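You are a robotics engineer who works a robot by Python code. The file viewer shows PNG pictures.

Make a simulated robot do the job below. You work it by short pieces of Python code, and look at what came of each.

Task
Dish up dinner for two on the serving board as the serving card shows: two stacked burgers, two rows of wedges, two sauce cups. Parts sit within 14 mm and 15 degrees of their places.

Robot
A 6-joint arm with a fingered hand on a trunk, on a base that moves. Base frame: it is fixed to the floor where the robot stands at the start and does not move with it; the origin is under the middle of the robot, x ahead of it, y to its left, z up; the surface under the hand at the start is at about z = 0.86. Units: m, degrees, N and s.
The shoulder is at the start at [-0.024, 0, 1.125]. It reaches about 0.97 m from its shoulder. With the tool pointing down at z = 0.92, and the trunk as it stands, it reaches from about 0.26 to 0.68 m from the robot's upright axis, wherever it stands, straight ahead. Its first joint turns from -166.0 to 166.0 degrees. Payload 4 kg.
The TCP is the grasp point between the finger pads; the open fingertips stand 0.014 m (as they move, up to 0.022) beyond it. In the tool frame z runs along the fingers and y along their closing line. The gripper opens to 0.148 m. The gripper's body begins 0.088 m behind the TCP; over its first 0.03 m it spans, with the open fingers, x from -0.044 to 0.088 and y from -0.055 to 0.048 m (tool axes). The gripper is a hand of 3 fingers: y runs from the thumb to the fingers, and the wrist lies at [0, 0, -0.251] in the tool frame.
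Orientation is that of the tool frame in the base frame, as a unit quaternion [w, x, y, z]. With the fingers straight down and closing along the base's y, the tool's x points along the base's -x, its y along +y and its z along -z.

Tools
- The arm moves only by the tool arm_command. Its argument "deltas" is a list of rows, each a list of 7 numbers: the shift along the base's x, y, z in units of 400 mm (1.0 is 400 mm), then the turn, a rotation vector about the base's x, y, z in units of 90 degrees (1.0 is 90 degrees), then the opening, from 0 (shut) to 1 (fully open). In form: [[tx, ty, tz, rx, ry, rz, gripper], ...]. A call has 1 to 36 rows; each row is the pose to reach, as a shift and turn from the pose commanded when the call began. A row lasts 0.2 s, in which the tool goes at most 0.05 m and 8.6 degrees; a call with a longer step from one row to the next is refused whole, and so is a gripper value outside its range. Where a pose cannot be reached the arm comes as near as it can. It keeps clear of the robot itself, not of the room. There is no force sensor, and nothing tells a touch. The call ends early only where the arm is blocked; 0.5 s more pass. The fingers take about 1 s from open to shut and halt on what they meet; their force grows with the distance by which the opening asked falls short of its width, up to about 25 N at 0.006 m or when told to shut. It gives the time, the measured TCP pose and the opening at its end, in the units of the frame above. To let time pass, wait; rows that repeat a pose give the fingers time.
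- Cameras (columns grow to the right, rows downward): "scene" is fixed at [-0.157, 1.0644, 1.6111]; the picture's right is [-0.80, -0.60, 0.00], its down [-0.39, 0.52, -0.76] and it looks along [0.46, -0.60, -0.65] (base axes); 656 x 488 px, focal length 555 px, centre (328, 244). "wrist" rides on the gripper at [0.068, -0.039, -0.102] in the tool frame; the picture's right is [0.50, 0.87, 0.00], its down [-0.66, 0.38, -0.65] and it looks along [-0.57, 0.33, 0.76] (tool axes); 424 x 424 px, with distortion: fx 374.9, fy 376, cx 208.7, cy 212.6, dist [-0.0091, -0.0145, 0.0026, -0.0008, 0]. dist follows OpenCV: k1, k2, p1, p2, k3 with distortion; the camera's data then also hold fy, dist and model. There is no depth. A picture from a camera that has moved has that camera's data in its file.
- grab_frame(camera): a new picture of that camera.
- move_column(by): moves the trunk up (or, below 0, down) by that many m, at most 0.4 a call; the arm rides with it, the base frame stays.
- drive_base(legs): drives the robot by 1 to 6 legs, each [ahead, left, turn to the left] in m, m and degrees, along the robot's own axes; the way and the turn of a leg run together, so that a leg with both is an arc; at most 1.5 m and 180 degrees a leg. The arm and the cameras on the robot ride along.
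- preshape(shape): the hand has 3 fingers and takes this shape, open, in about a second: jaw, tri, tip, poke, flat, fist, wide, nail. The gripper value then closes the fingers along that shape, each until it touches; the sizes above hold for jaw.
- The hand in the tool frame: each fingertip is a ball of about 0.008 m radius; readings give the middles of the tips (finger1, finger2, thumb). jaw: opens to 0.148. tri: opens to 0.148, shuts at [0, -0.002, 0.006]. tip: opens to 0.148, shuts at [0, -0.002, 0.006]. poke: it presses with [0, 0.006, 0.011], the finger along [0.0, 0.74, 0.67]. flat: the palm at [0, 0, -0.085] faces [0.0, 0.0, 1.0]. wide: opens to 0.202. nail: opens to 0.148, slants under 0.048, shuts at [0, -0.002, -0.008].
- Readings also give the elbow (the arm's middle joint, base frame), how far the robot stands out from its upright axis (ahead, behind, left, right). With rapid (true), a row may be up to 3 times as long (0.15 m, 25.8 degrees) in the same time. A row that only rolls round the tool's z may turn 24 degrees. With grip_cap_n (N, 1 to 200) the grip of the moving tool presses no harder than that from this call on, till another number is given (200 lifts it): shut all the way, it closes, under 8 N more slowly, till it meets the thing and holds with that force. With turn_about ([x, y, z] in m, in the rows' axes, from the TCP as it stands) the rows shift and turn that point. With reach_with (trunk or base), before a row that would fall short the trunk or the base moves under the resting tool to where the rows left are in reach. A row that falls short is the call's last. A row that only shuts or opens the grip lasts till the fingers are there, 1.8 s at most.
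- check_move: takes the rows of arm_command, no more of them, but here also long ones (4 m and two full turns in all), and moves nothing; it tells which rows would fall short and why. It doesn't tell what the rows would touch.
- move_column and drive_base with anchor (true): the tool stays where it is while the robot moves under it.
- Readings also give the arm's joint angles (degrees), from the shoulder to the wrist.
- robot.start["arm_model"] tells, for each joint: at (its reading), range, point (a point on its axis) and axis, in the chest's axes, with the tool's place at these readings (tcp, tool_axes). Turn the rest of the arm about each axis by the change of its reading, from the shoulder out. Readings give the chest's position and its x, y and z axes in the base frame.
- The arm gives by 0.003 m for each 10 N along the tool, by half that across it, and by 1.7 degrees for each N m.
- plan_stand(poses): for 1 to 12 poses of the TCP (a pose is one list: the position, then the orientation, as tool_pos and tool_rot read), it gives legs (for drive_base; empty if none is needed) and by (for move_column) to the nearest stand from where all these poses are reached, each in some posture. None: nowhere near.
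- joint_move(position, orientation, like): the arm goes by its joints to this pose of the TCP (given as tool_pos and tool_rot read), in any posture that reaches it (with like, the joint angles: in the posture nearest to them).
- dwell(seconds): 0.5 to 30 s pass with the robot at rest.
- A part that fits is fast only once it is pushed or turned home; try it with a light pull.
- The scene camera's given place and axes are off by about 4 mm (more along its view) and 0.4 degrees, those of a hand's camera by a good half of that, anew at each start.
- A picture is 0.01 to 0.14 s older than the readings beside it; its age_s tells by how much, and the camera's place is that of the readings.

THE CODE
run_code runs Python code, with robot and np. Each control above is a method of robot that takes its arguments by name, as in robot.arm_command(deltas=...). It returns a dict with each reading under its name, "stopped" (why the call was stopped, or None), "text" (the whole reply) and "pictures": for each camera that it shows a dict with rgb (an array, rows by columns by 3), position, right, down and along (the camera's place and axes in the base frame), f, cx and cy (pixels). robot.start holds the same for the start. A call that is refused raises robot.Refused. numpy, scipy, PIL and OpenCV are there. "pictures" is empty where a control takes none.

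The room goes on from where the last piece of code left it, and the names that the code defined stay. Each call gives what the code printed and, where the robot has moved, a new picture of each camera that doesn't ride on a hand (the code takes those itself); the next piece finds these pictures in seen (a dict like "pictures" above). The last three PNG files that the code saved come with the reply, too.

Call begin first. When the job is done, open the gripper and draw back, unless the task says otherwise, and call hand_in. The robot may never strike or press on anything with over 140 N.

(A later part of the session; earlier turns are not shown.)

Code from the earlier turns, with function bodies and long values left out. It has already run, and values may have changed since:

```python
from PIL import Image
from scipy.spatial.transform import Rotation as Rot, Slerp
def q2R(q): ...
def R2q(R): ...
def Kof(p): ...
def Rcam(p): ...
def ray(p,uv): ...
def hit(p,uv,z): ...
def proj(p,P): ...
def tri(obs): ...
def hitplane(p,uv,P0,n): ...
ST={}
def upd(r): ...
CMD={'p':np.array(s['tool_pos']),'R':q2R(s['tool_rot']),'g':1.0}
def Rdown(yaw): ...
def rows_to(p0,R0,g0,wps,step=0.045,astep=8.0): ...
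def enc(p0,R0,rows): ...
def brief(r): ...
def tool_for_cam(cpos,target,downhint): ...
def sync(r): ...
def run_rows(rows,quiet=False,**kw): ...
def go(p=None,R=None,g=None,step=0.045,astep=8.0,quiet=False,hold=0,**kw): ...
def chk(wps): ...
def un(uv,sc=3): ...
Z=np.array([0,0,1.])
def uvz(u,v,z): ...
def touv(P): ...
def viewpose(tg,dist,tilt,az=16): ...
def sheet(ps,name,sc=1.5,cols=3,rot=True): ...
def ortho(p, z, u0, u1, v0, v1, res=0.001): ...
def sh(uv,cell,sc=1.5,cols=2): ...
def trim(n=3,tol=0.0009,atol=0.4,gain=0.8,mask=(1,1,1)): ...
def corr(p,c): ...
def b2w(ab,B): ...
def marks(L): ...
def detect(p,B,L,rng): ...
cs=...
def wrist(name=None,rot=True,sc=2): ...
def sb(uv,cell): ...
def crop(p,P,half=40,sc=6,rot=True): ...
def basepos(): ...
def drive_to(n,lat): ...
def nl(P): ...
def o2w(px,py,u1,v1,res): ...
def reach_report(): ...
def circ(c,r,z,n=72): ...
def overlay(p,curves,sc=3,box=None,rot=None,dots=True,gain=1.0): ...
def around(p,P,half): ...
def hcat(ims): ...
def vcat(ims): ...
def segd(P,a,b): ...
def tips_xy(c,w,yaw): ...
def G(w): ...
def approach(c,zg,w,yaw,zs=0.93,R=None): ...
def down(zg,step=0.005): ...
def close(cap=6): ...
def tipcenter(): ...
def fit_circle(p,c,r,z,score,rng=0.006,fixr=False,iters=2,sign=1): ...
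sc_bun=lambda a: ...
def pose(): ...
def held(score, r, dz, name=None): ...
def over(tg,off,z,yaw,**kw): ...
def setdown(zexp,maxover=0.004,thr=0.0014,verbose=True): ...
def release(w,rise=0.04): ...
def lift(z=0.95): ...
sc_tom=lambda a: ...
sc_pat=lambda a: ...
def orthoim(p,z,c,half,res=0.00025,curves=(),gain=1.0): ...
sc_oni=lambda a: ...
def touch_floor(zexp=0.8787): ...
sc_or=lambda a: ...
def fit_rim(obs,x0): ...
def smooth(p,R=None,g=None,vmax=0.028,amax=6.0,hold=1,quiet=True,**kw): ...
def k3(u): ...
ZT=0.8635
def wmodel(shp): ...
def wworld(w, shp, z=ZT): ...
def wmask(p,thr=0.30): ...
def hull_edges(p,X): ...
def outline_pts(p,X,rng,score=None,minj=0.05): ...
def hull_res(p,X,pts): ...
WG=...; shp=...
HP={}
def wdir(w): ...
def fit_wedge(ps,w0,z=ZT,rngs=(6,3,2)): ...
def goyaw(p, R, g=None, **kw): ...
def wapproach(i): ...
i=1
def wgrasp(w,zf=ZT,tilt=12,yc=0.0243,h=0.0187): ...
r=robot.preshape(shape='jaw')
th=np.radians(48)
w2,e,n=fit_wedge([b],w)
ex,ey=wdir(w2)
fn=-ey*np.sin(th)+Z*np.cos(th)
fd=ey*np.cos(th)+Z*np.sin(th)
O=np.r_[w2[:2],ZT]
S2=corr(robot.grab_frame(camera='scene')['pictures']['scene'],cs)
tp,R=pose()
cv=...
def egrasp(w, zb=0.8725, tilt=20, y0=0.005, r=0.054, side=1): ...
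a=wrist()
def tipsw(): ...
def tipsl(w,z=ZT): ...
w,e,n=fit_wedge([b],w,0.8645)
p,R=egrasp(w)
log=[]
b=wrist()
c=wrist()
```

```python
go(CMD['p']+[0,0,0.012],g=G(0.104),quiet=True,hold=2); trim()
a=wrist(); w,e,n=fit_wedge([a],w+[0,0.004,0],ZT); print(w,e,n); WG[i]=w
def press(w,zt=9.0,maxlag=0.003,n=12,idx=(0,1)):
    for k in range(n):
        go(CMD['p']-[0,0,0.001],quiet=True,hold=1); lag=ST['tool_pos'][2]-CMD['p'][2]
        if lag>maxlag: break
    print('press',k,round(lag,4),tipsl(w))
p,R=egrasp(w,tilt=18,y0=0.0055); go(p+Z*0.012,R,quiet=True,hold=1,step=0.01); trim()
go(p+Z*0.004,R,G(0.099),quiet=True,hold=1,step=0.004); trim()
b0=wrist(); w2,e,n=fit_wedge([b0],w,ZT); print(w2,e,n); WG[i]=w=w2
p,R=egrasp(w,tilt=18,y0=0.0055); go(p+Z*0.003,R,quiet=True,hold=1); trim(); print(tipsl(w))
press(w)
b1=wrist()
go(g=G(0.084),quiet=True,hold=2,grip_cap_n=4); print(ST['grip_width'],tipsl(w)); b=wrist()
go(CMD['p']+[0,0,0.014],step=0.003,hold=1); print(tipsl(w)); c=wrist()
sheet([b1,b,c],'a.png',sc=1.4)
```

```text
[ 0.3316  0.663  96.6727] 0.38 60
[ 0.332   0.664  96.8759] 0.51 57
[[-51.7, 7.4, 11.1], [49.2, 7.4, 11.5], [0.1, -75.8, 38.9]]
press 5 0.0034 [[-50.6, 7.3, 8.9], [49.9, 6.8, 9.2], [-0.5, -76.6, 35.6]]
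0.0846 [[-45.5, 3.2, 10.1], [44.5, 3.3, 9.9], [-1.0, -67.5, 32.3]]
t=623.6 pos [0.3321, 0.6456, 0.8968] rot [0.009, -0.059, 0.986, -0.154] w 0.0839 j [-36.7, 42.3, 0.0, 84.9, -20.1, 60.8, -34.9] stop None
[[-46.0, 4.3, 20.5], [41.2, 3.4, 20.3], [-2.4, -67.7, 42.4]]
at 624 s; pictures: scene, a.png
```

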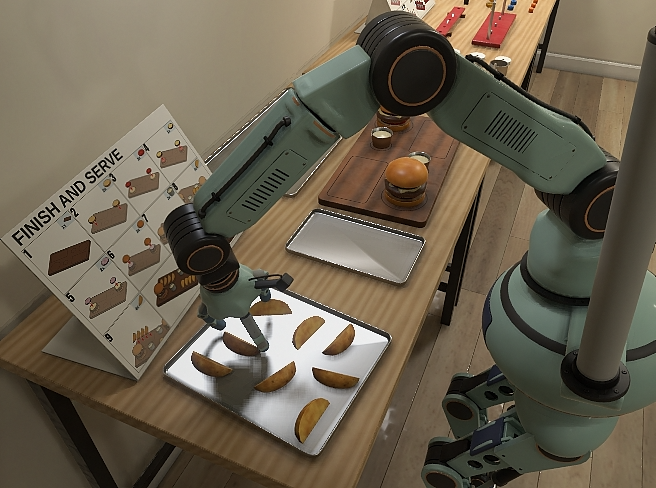

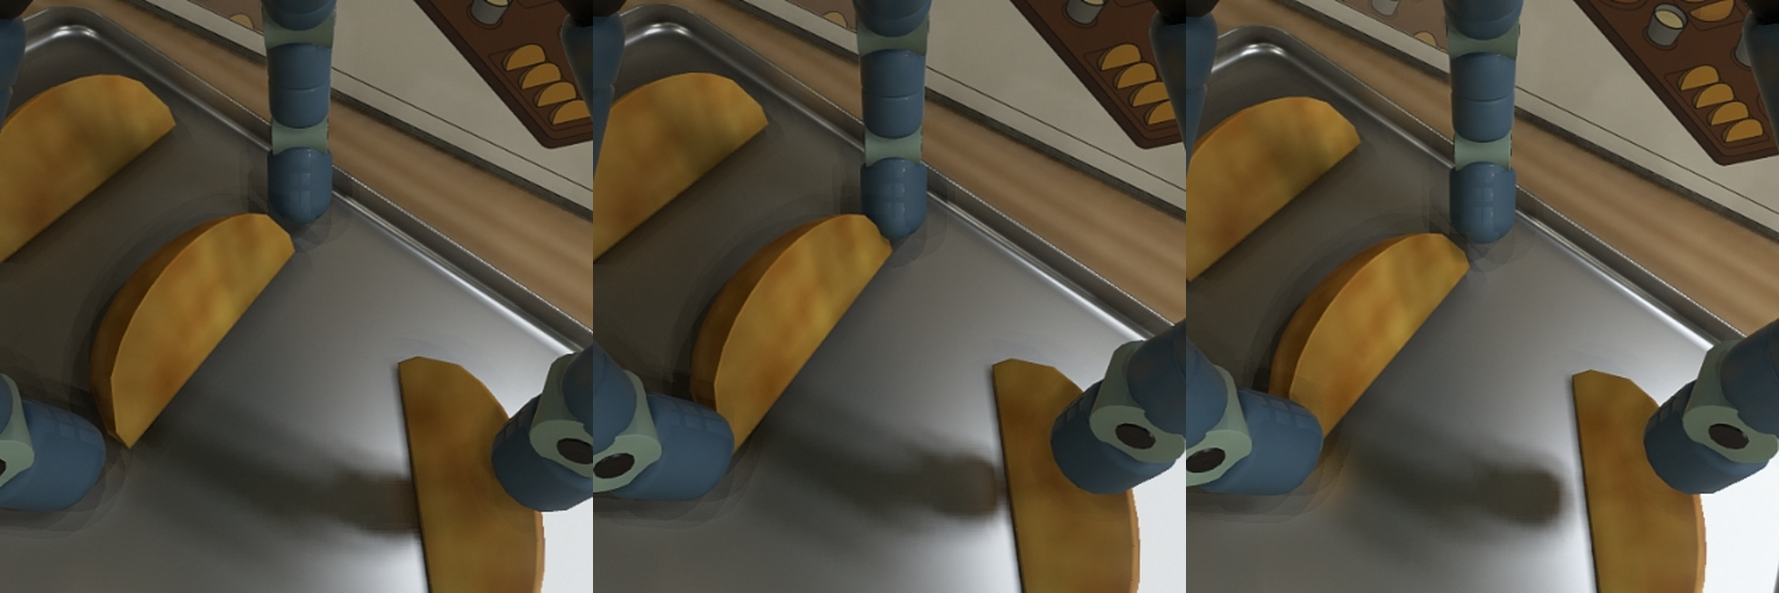

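```python
go(CMD['p']+[0,0,0.012],g=G(0.104),quiet=True,hold=2); trim()
a=wrist(); w,e,n=fit_wedge([a],w,ZT); print(w,e,n); WG[i]=w
go(g=G(0.088),quiet=True,hold=2,grip_cap_n=6)
p,R=egrasp(w,tilt=18,y0=0.006,r=0.052); go(p+Z*0.009,R,quiet=True,hold=1,step=0.006); trim()
b0=wrist(); w2,e,n=fit_wedge([b0],w,ZT); print(w2,e,n,tipsl(w2)); WG[i]=w=w2
p,R=egrasp(w,tilt=18,y0=0.006,r=0.052); go(p+Z*0.007,R,quiet=True,hold=1); trim(tol=0.0006); print(tipsl(w))
for k in range(14):
    go(CMD['p']-[0,0,0.001],quiet=True,hold=1); lag=ST['tool_pos'][2]-CMD['p'][2]; print(round(lag,4),ST['grip_width'],tipsl(w))
    if lag>0.004: break
b=wrist()
go(CMD['p']+[0,0,0.016],step=0.002,hold=1); print(tipsl(w)); c=wrist()
sheet([b0,b,c],'a.png',sc=1.4)
```

```text
[ 0.3291  0.6656 96.067 ] 0.22 57
[ 0.3292  0.6644 96.1858] 0.21 54 [[-47.4, 7.8, 18.0], [42.4, 8.1, 17.3], [-2.3, -66.1, 41.6]]
[[-45.5, 5.2, 15.0], [44.3, 5.5, 14.4], [-0.4, -68.6, 38.8]]
-0.0025 0.0879 [[-46.0, 5.2, 12.9], [43.8, 5.5, 12.3], [-0.9, -68.6, 36.7]]
-0.0015 0.088 [[-46.6, 5.0, 13.0], [43.2, 5.3, 12.3], [-1.5, -68.9, 36.6]]
-0.0018 0.088 [[-46.7, 5.6, 11.7], [43.1, 5.9, 11.0], [-1.6, -68.3, 35.3]]
-0.0012 0.0882 [[-46.3, 6.1, 11.3], [43.5, 6.4, 10.6], [-1.2, -67.7, 34.9]]
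-0.0003 0.0881 [[-46.3, 6.3, 11.4], [43.5, 6.4, 10.5], [-1.3, -67.7, 34.6]]
0.0005 0.0881 [[-46.0, 6.1, 11.3], [43.8, 6.2, 10.3], [-1.0, -68.0, 34.3]]
0.0014 0.0878 [[-46.0, 6.3, 11.2], [43.8, 6.4, 10.2], [-1.0, -67.8, 34.2]]
0.0019 0.0876 [[-46.4, 8.0, 9.3], [43.7, 6.0, 10.5], [-0.8, -67.3, 33.6]]
0.0027 0.0876 [[-46.9, 7.1, 11.3], [44.1, 6.5, 10.1], [-0.7, -67.5, 33.4]]
0.004 0.0877 [[-46.1, 8.0, 9.9], [44.1, 6.6, 10.5], [-0.7, -67.5, 33.5]]
0.0048 0.0876 [[-46.7, 6.5, 10.6], [43.6, 6.1, 10.8], [-1.3, -67.3, 33.2]]
t=639.9 pos [0.3311, 0.6471, 0.8968] rot [0.008, -0.051, 0.987, -0.154] w 0.0885 j [-36.8, 42.4, 0.0, 84.7, -19.7, 61.1, -33.9] stop None
[[-45.0, 6.6, 19.5], [45.1, 4.8, 19.4], [0.2, -68.9, 43.6]]
at 640 s; pictures: scene, a.png
```

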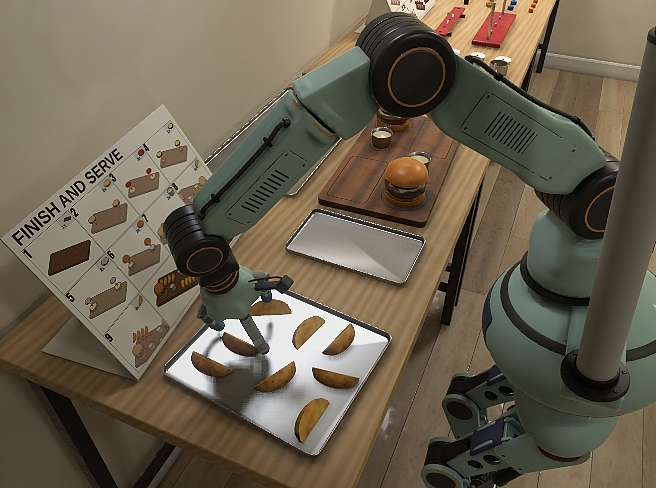

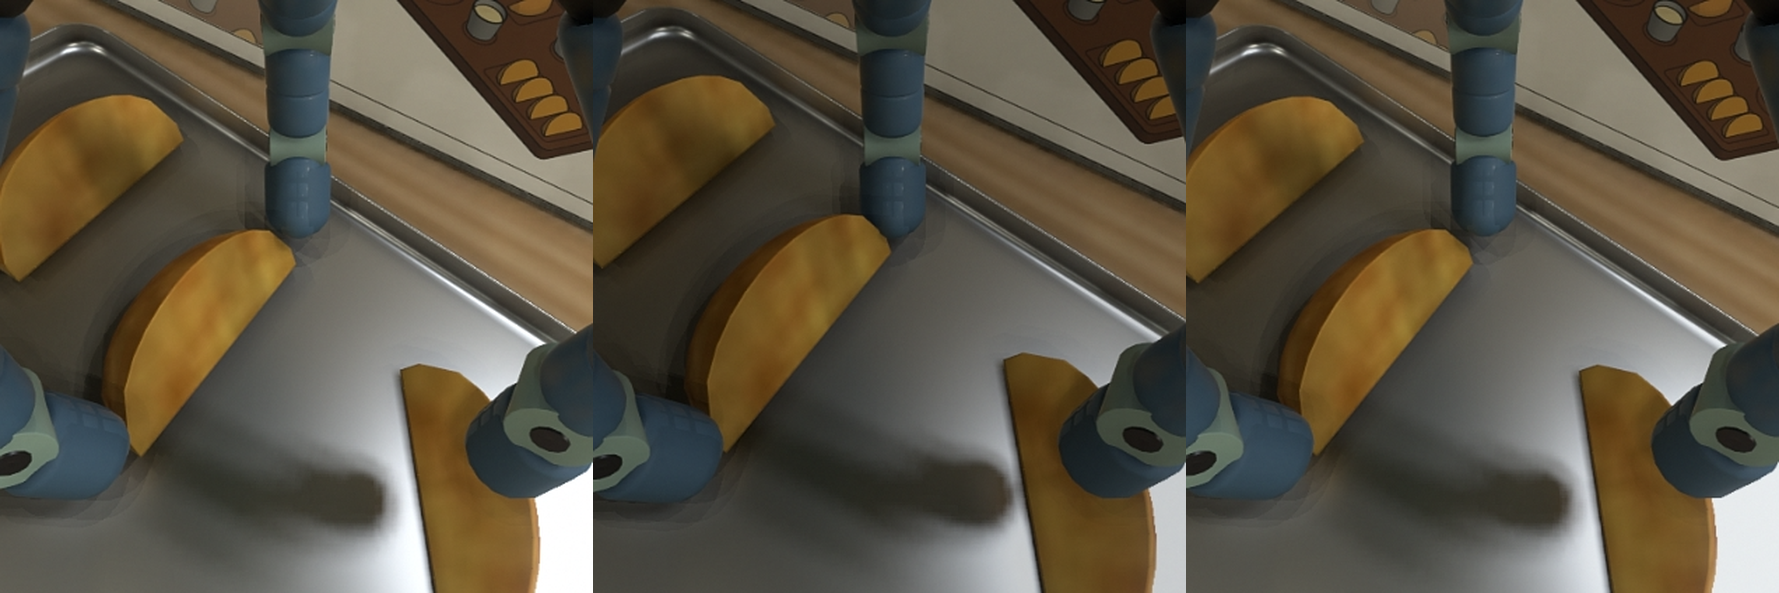

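```python
go(CMD['p']+[0,0,0.025],g=G(0.09),quiet=True,hold=2); trim()
a=wrist(); w,e,n=fit_wedge([a],w,ZT); print(w,e,n); WG[i]=w
p,R=wgrasp(w,tilt=12,yc=0.0235,h=0.0165)
go(p+Z*0.035,R,quiet=True,hold=1); go(g=G(0.044),quiet=True,hold=1); trim()
go(p+Z*0.004,step=0.008,quiet=True,hold=1); trim()
go(g=G(0.033),quiet=True,hold=1); print(tipsl(w))
press(w,maxlag=0.0025)
go(g=0,quiet=True,hold=2,grip_cap_n=1.5); print(ST['grip_width'],tipsl(w))
go(g=0,quiet=True,hold=2); print(ST['grip_width'],tipsl(w))
ims=[wrist()]
for k in range(5):
    go(CMD['p']+[0,0,0.003],quiet=True,hold=0); print(ST['time'],ST['grip_width'],tipsl(w)); ims.append(wrist())
sheet(ims,'a.png',sc=1.3)
```

```text
[ 0.3307  0.6668 96.2838] 0.37 52
[[-21.0, 31.2, 11.9], [21.4, 31.9, 12.0], [-0.5, -4.5, 19.8]]
press 4 0.0029 [[-20.4, 31.2, 10.1], [20.6, 31.6, 9.9], [0.1, -4.5, 17.8]]
0.0264 [[-17.3, 29.9, 11.1], [19.2, 30.0, 10.8], [1.0, 0.0, 16.1]]
0.0264 [[-17.3, 29.9, 11.0], [19.2, 30.0, 10.7], [1.0, 0.0, 16.0]]
655.0 0.0266 [[-16.9, 29.4, 12.1], [19.6, 29.5, 11.8], [1.3, -0.5, 17.1]]
655.7 0.026 [[-14.5, 28.8, 14.6], [19.2, 29.3, 15.3], [2.3, 1.2, 20.5]]
656.4 0.0183 [[-13.7, 28.1, 18.6], [13.4, 27.3, 19.0], [0.1, 3.5, 22.3]]
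657.1 0.0156 [[-11.0, 24.9, 21.6], [13.2, 26.2, 19.7], [0.3, 3.0, 24.6]]
657.8 0.01 [[-10.9, 27.0, 24.1], [6.3, 23.8, 24.7], [0.3, 3.6, 28.3]]
at 658 s; pictures: scene, a.png
```

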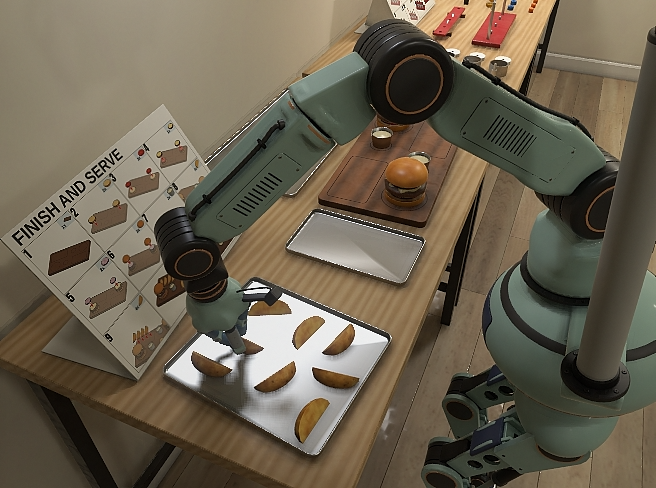

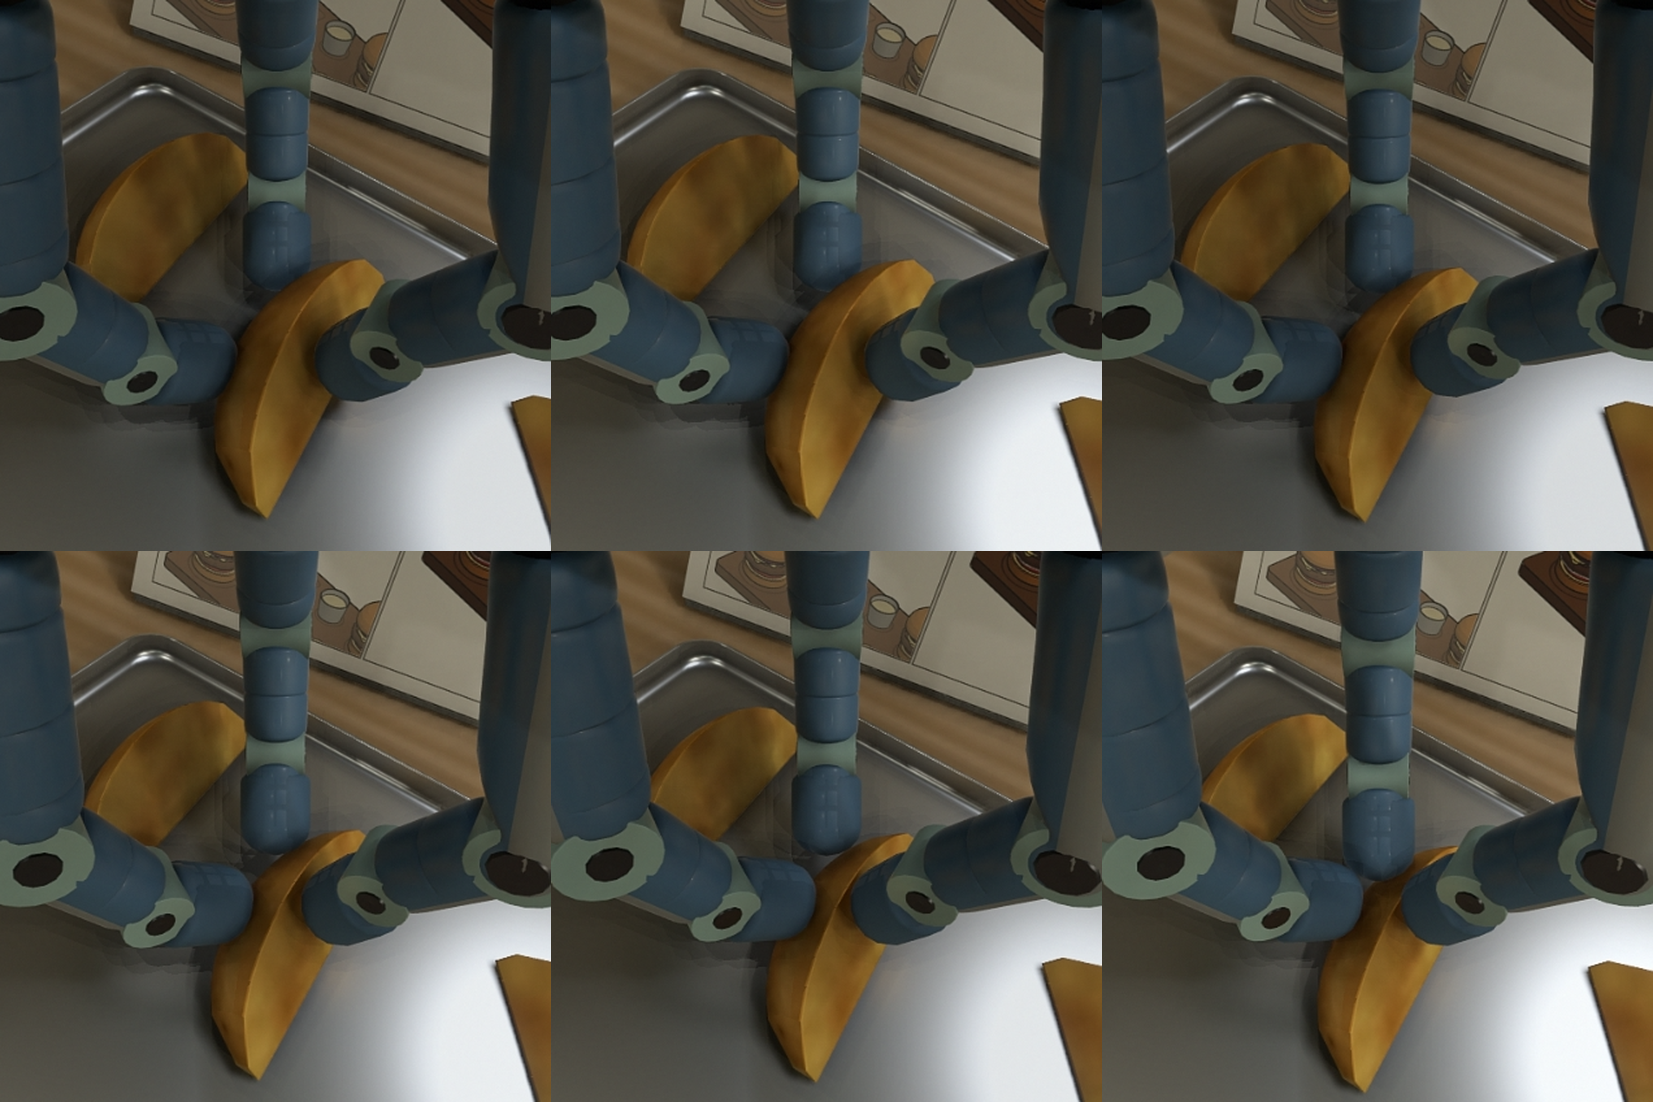

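```python
go(CMD['p']+[0,0,0.03],quiet=True); go(CMD['p']+[0,0,0.03],Rdown(w[2]-90),quiet=True,hold=1)
r=robot.preshape(shape='nail'); upd(r); CMD['g']=1
go(g=G(0.047),quiet=True,hold=1,grip_cap_n=5)
go(CMD['p']-[0,0,0.03],quiet=True,hold=1); trim()
a=wrist(); w,e,n=fit_wedge([a],w,ZT); print(w,e,n); WG[i]=w
p,R=wgrasp(w,tilt=-3,yc=0.020,h=0.0)
go(p+Z*0.03,R,quiet=True,hold=1); trim()
go(p+Z*0.005,step=0.008,quiet=True,hold=1); trim()
press(w,maxlag=0.0035)
b0=wrist()
go(g=0,quiet=True,grip_cap_n=5); print(ST['grip_width'],tipsl(w))
go(g=0,quiet=True,hold=2); print(ST['grip_width'],tipsl(w)); b=wrist()
print(fit_wedge([b0],w),fit_wedge([b],w))
sheet([b0,b],'a.png',sc=2)
```

```text
[ 0.3279  0.6618 94.213 ] 0.29 45
press 9 0.0043 [[-27.1, 34.9, 8.2], [28.9, 34.9, 8.1], [0.6, -10.5, 6.2]]
0.0379 [[-23.0, 31.9, 8.4], [22.6, 31.0, 8.6], [0.8, -6.3, 8.1]]
0.0371 [[-19.4, 32.7, 8.2], [23.3, 33.0, 9.0], [3.2, -5.7, 8.6]]
(array([ 0.3278,  0.6609, 94.0141]), 0.31, 57) (array([ 0.3293,  0.6624, 94.8991]), 0.75, 47)
at 677 s; pictures: scene, a.png
```

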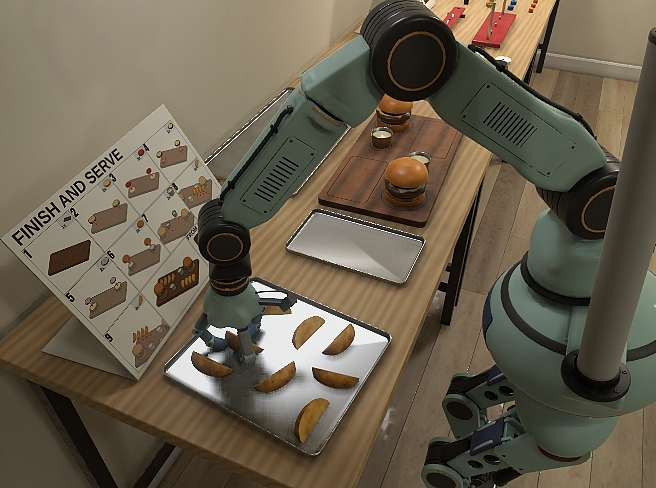

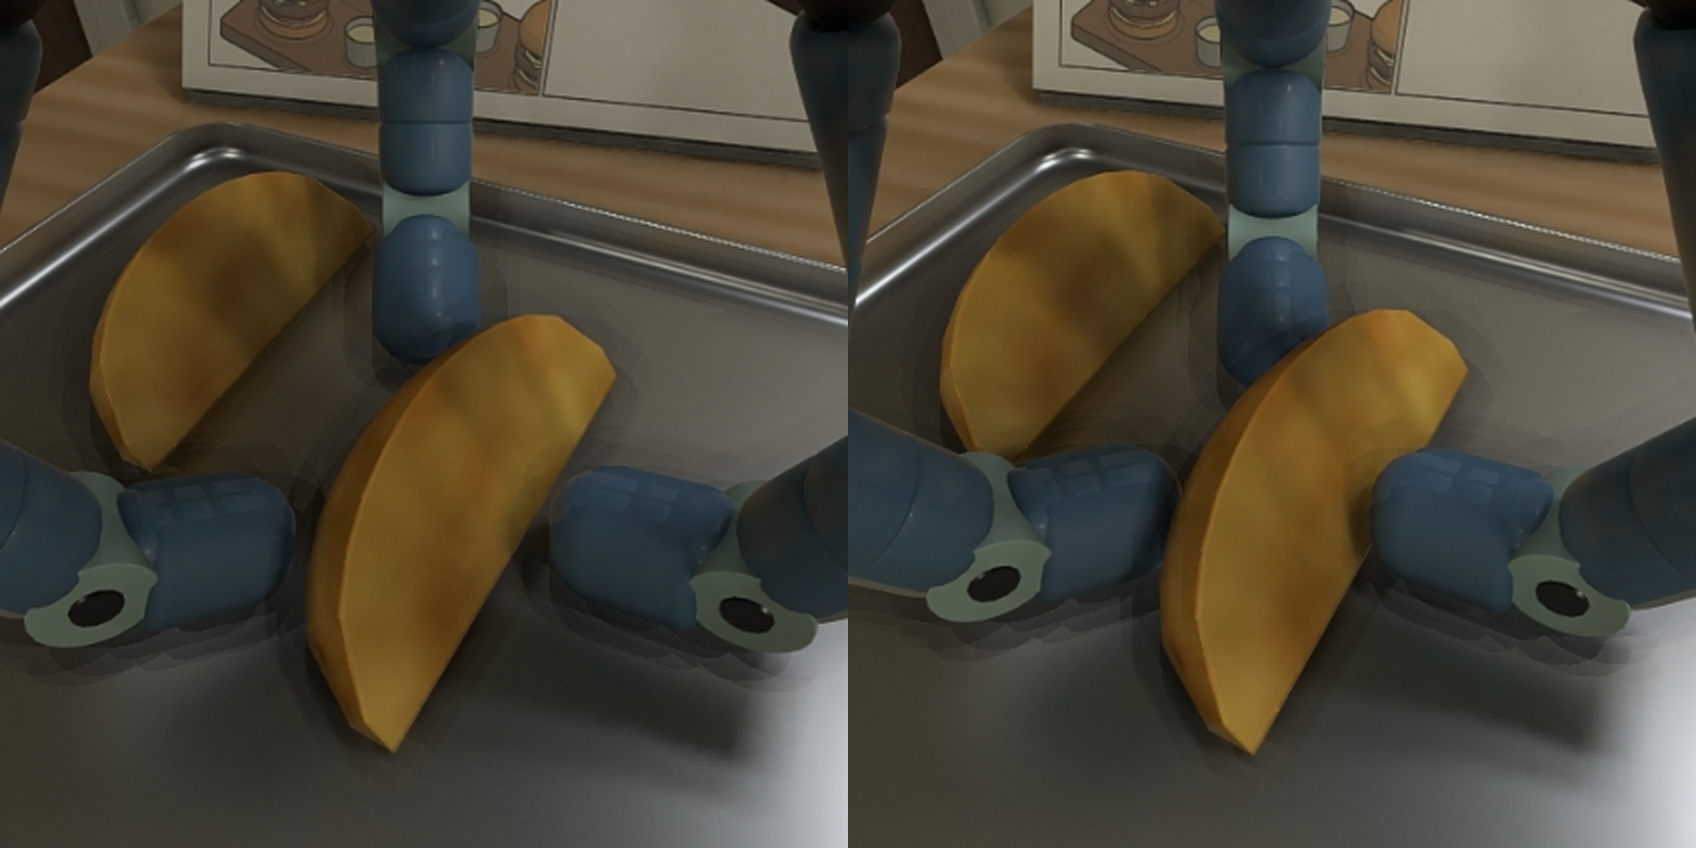

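```python
go(g=0,quiet=True,hold=2,grip_cap_n=9); print(ST['grip_width'],tipsl(w)); ims=[wrist()]
for k in range(2):
    go(CMD['p']+[0,0,0.008],quiet=True,hold=0); print(ST['time'],ST['grip_width'],tipsl(w)); ims.append(wrist())
sheet(ims,'a.png',sc=1.4)
```

```text
0.0366 [[-19.4, 32.7, 8.3], [23.3, 33.0, 9.1], [3.2, -5.7, 8.7]]
678.4 0.0328 [[-17.0, 32.1, 12.6], [19.4, 30.6, 12.1], [1.7, -4.3, 9.0]]
679.1 0.0259 [[-15.1, 27.4, 22.3], [14.4, 26.8, 21.5], [0.7, -0.8, 19.6]]
at 679 s; pictures: scene, a.png
```

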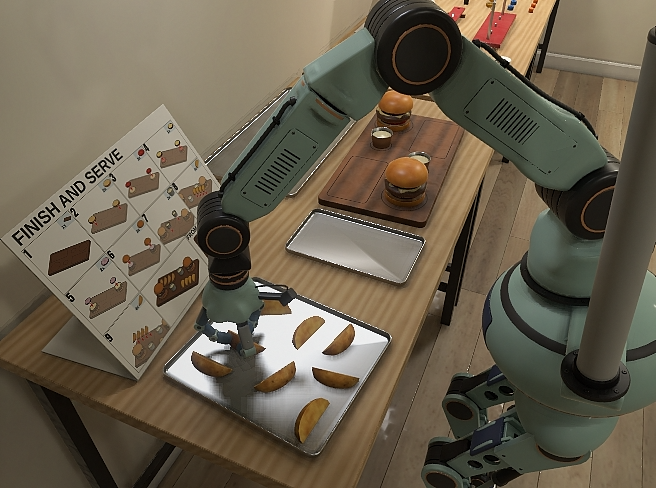

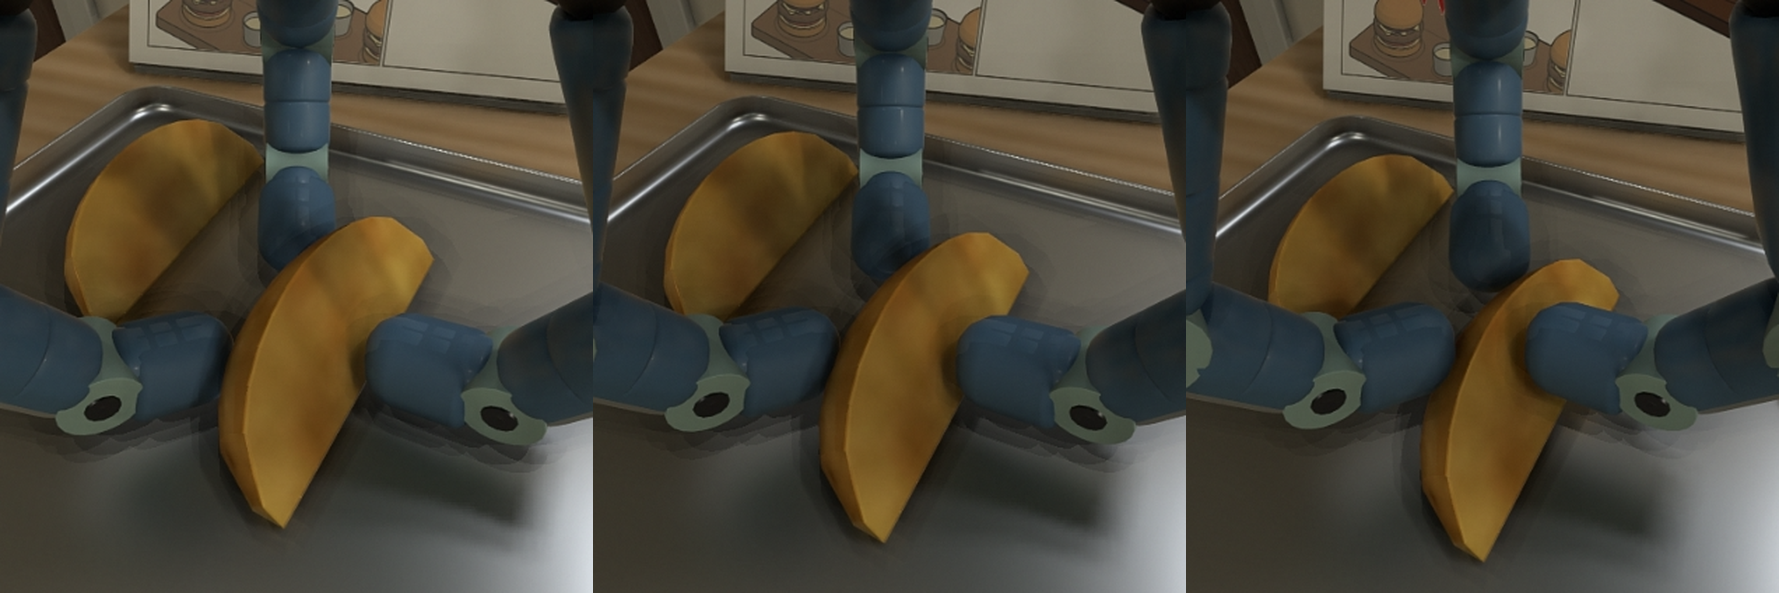

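```python
go(CMD['p']+[0,0,0.02],quiet=True); go(CMD['p']+[0,0,0.03],Rdown(w[2]-90),quiet=True,hold=1)
r=robot.preshape(shape='jaw'); upd(r); CMD['g']=1
go(g=G(0.08),quiet=True,hold=1,grip_cap_n=200); trim()
a=wrist(); w,e,n=fit_wedge([a],w,ZT); print(w,e,n); WG[i]=w
p,R=wgrasp(w,tilt=10,yc=0.0225,h=0.0165)
go(p+Z*0.035,R,quiet=True,hold=1); go(g=G(0.044),quiet=True,hold=1); trim()
go(p+Z*0.004,step=0.008,quiet=True,hold=1); trim()
go(g=G(0.033),quiet=True,hold=1); print(tipsl(w))
press(w,maxlag=0.002)
ims=[wrist()]
go(g=0,quiet=True,hold=2,grip_cap_n=16); print(ST['grip_width'],tipsl(w))
go(g=0,quiet=True,hold=2); print(ST['grip_width'],tipsl(w))
ims.append(wrist())
for k in range(4):
    go(CMD['p']+[0,0,0.003],quiet=True,hold=2); print(ST['time'],ST['grip_width'],tipsl(w)); ims.append(wrist())
sheet(ims,'a.png',sc=1.3)
```

```text
[ 0.3278  0.659  95.6867] 0.46 55
[[-21.4, 33.3, 12.8], [21.5, 34.0, 11.9], [-0.1, -1.9, 19.0]]
press 5 0.0027 [[-22.6, 34.4, 9.1], [18.9, 33.6, 8.9], [-1.9, -1.5, 15.6]]
0.0257 [[-15.7, 33.8, 9.6], [16.6, 34.4, 9.8], [-0.2, 3.6, 15.0]]
0.0252 [[-15.9, 34.0, 9.7], [15.7, 34.0, 9.9], [-0.3, 3.8, 15.1]]
700.8 0.0246 [[-14.0, 32.5, 11.0], [14.8, 32.5, 9.9], [-0.5, 2.0, 15.8]]
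701.5 0.024 [[-11.8, 31.4, 16.2], [14.2, 33.5, 15.3], [0.1, 3.9, 19.2]]
702.3 0.0218 [[-12.7, 31.3, 18.1], [13.5, 32.4, 17.4], [-1.0, 6.7, 21.7]]
703.2 0.0181 [[-12.6, 28.8, 23.3], [8.0, 28.1, 22.8], [-2.1, 8.0, 24.9]]
at 703 s; pictures: scene, a.png
```

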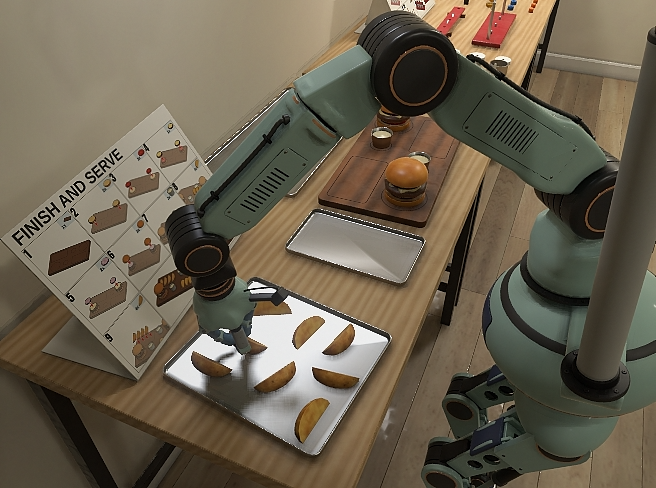

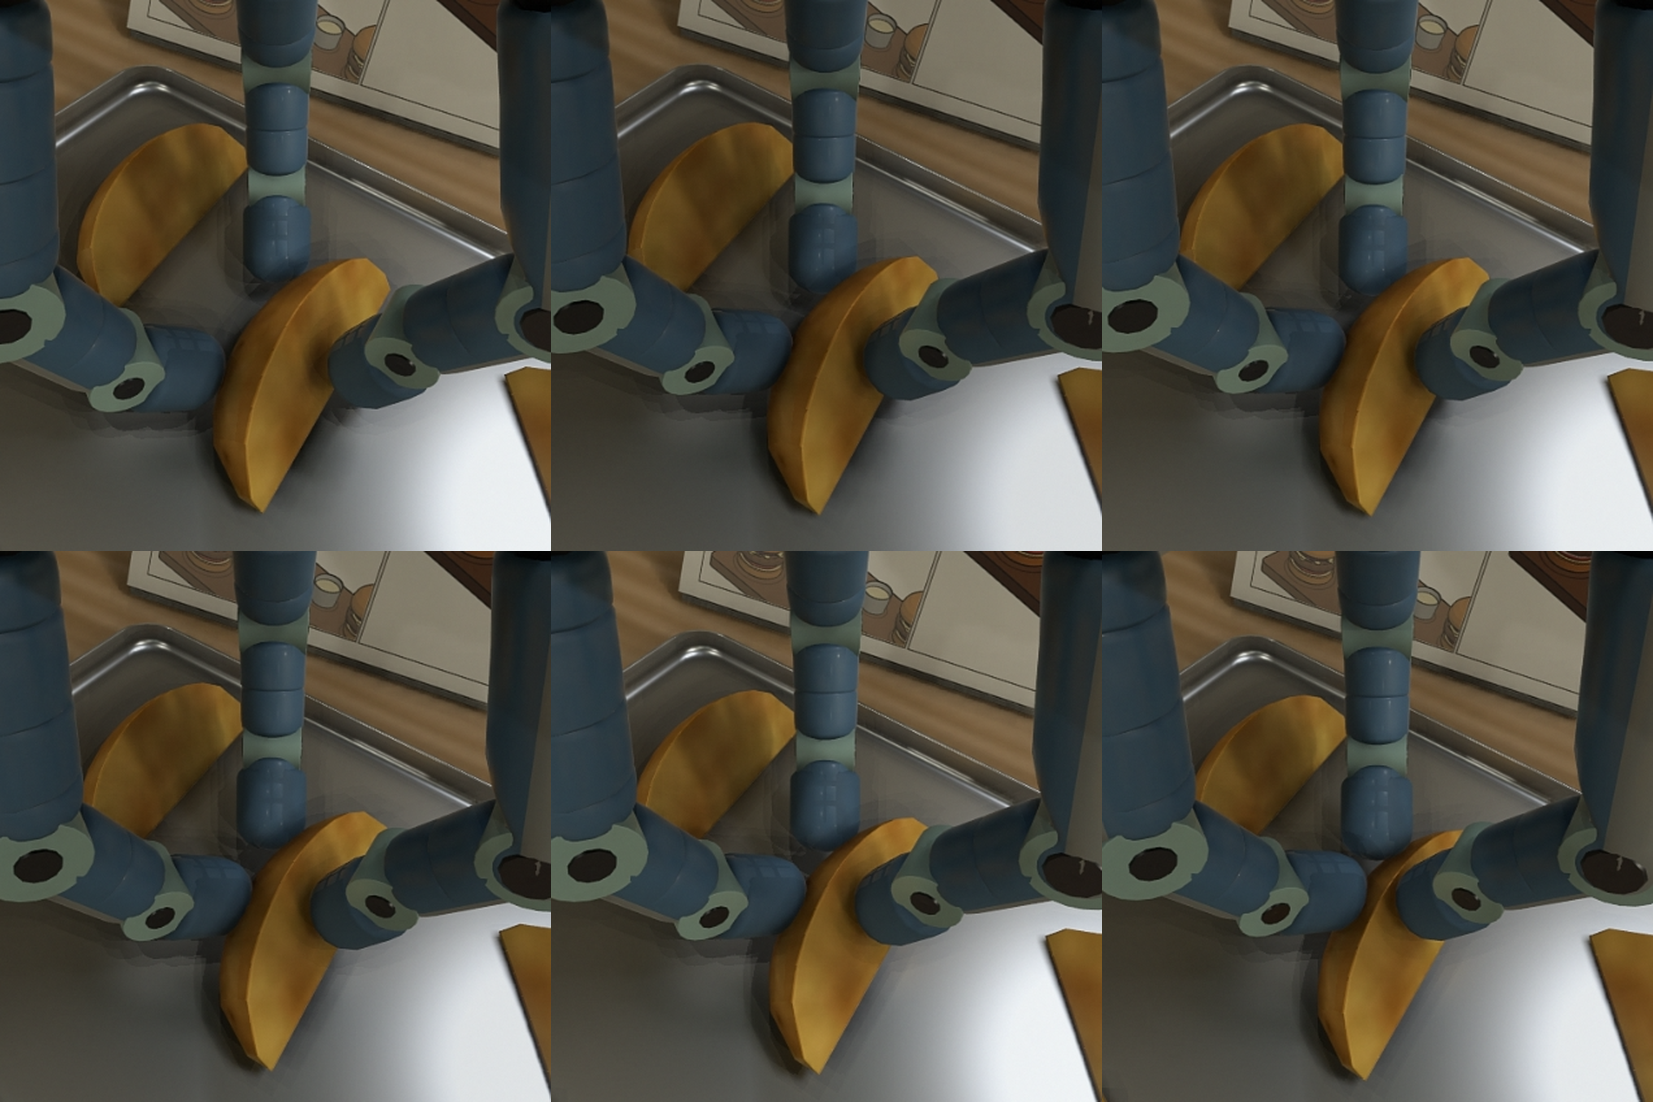

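```python
go(CMD['p']+[0,0,0.01],g=G(0.05),quiet=True,hold=1); go(CMD['p']+[0,0,0.03],g=G(0.08),quiet=True,hold=1)
PROF=np.array([(0,29),(8,28.5),(16,26.7),(26,22.7),(34,17),(40,7),(39.6,0)])/1000
def wedge_lines(n=4):
    pr=np.vstack([PROF[::-1]*[-1,1],PROF[1:]]); pts=[]
    for a,b in zip(pr[:-1],pr[1:]): pts+=[a+(b-a)*t for t in np.arange(n)/n]
    pts=np.array(pts); th=np.radians(48)
    top=np.c_[pts[:,0],pts[:,1]*np.cos(th),pts[:,1]*np.sin(th)]; bot=np.c_[pts[:,0],pts[:,1],0*pts[:,1]]
    thin=np.c_[np.linspace(-0.0396,0.0396,25),np.zeros(25),np.zeros(25)]
    return top,bot,thin
def wl(w,z=ZT,beta=0):
    ex,ey=wdir(w); Rb=Rot.from_euler('x',beta,degrees=True)
    return [np.r_[w[:2],z]+Rb.apply(M)@np.array([ex,ey,Z]) for M in wedge_lines()]
w1,e,n=fit_wedge([ims[1]],w); print(w1,e)
vcat([hcat([overlay(p,wl(w1),sc=3,box=(110,10,290,250),gain=1.5) for p in ims[k:k+3]]) for k in (0,3)]).save('a.png')
```

```text
[ 0.3263  0.6587 96.5064] 0.32
at 705 s; pictures: scene, a.png
```

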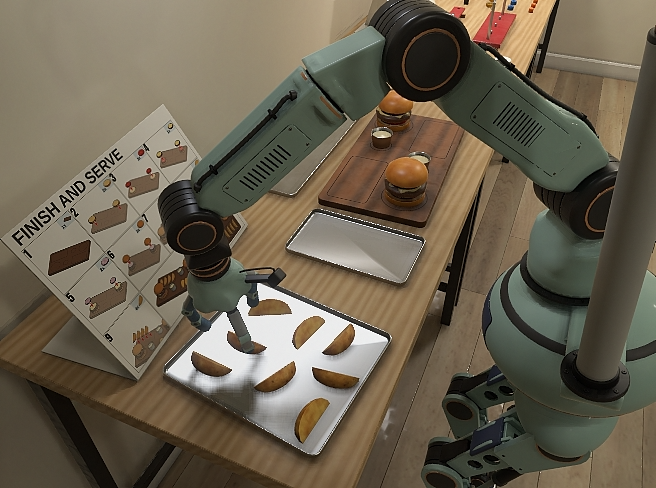

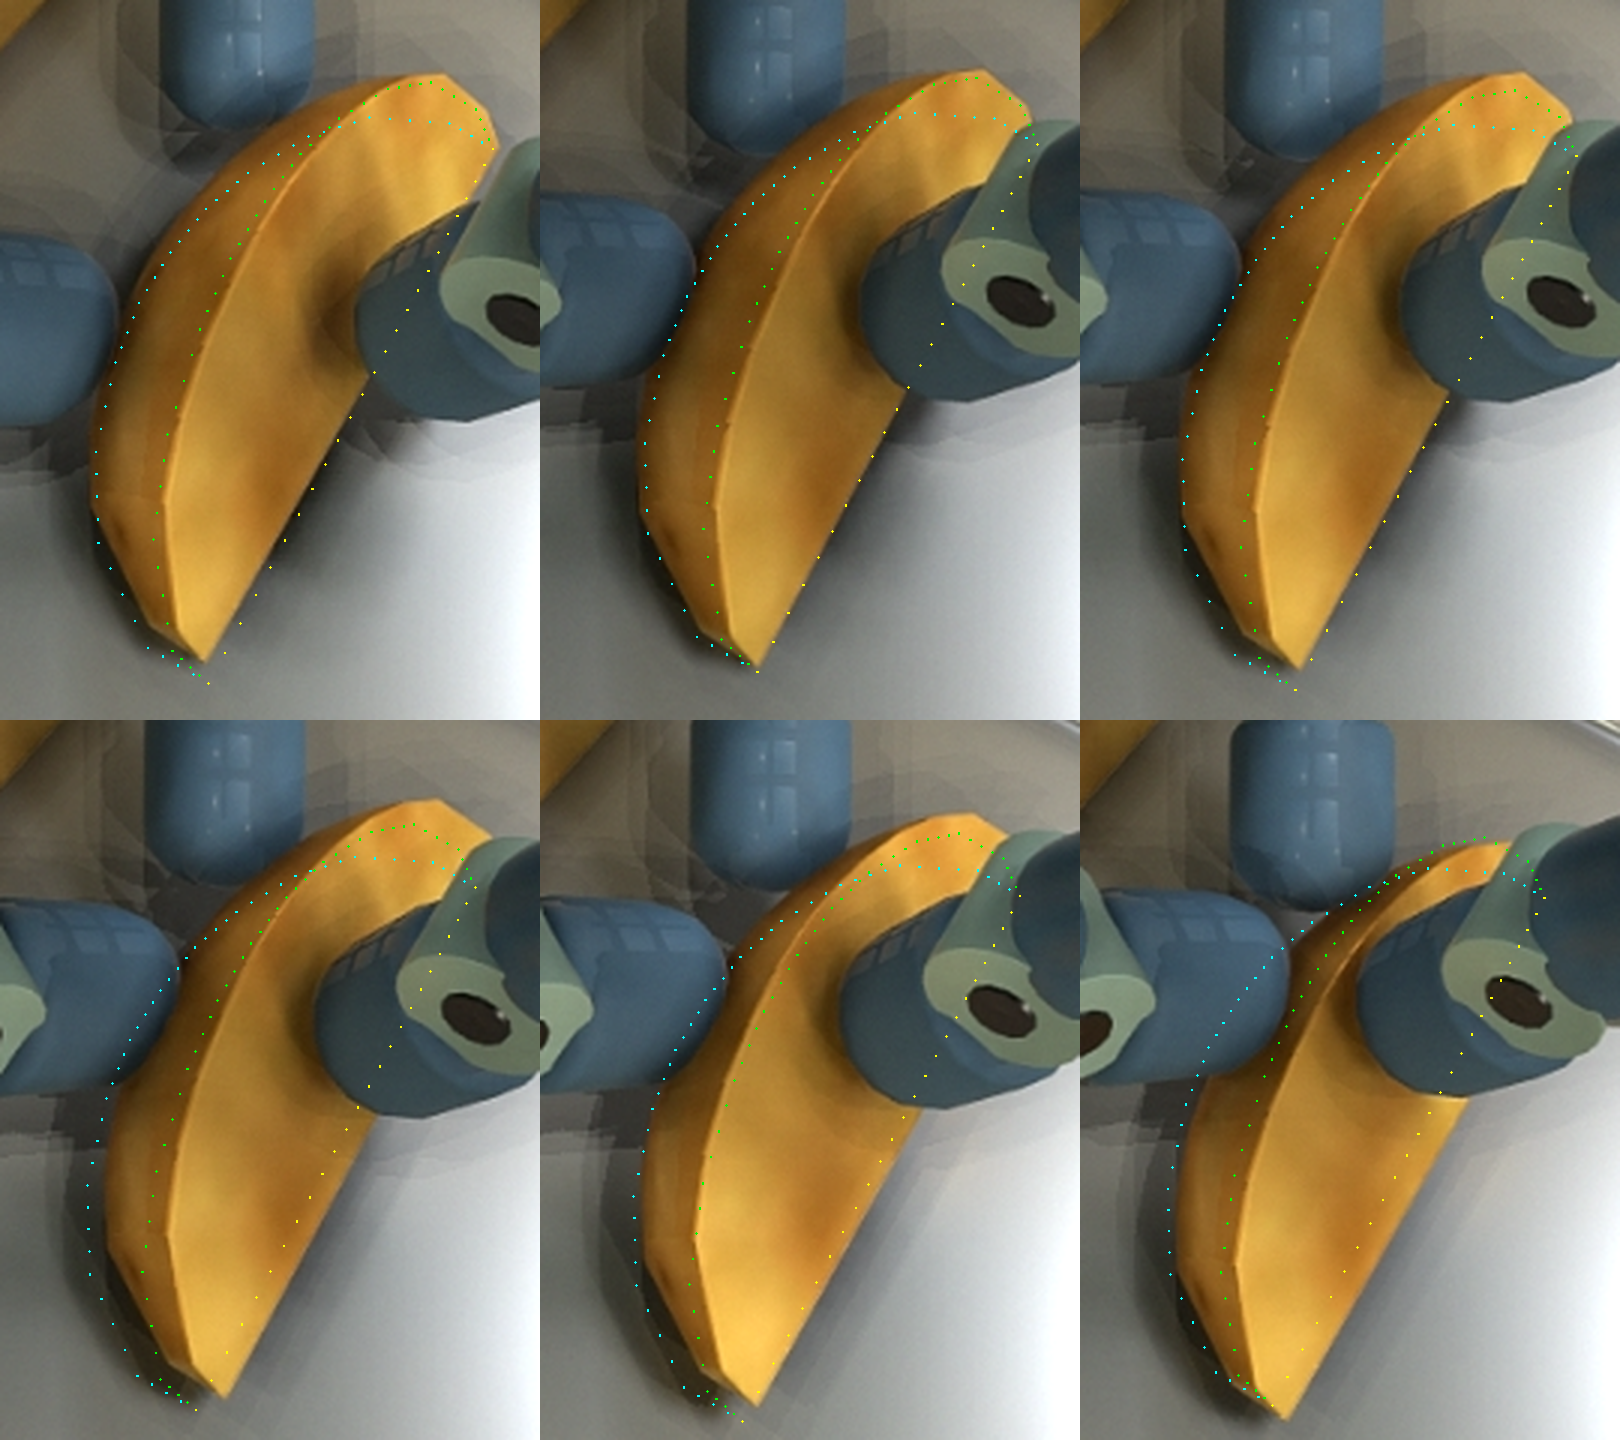

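```python
go(CMD['p'],Rdown(w[2]-90),quiet=True,hold=1); trim()
a=wrist(); w,e,n=fit_wedge([a],w,ZT); print(w,e,n); WG[i]=w
def hand_at(w,ty,tz,tilt,r=0.025,zf=ZT):
    # thumb's ball centre at (ty,tz) in the wedge's frame, for tips on a circle of radius r
    ex,ey=wdir(w); R=Rot.from_rotvec(np.cross(Z,ey)*np.radians(tilt))*Rdown(w[2]-90)
    return np.r_[w[:2],zf]+ey*ty+Z*tz-R.apply([0,-r,0.006]),R
p,R=hand_at(w,-0.004,0.009,0)
go(p+Z*0.035,R,quiet=True,hold=1); go(g=G(0.048),quiet=True,hold=1); trim()
go(p+Z*0.004,step=0.008,quiet=True,hold=1); trim()
go(g=G(0.040),quiet=True,hold=1); print(tipsl(w))
press(w,maxlag=0.0015); dz=CMD['p'][2]-p[2]; print(dz)
go(g=0,quiet=True,hold=2,grip_cap_n=12); print(ST['grip_width'],tipsl(w))
ims=[wrist()]
for t in (-5,-10,-15,-20,-25):
    p,R=hand_at(w,-0.004,0.009+dz,t,r=0.0245)
    go(p,R,astep=2.5,quiet=True,hold=1); print(t,ST['time'],ST['grip_width'],tipsl(w)); ims.append(wrist())
vcat([hcat([overlay(p,wl(w),sc=2,box=(70,0,350,280),gain=1.5) for p in ims[k:k+3]]) for k in (0,3)]).save('a.png')
```

```text
[ 0.3261  0.6588 99.574 ] 0.47 53
[[-23.6, 34.9, 13.7], [23.6, 33.5, 13.6], [0.3, -7.7, 12.8]]
press 1 0.002 [[-22.7, 35.2, 13.3], [24.7, 35.6, 12.8], [1.3, -7.5, 12.4]]
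0.0020000000000000018
0.0212 [[-13.5, 32.7, 14.7], [17.1, 31.9, 13.1], [2.3, 2.0, 12.2]]
-5 715.8 0.0215 [[-15.6, 30.6, 15.7], [14.0, 30.0, 14.7], [-0.2, 2.7, 12.7]]
-10 716.7 0.0199 [[-15.5, 28.3, 17.9], [13.8, 28.3, 18.4], [-0.8, 2.4, 14.3]]
-15 717.5 0.0196 [[-16.9, 28.9, 21.7], [13.4, 27.6, 21.9], [-0.9, 4.3, 15.0]]
-20 718.4 0.0203 [[-14.8, 26.0, 24.9], [14.2, 25.1, 24.6], [-0.2, 2.5, 15.5]]
-25 719.2 0.0199 [[-15.8, 25.7, 26.7], [13.2, 24.8, 26.3], [-1.1, 3.1, 15.2]]
at 719 s; pictures: scene, a.png
```

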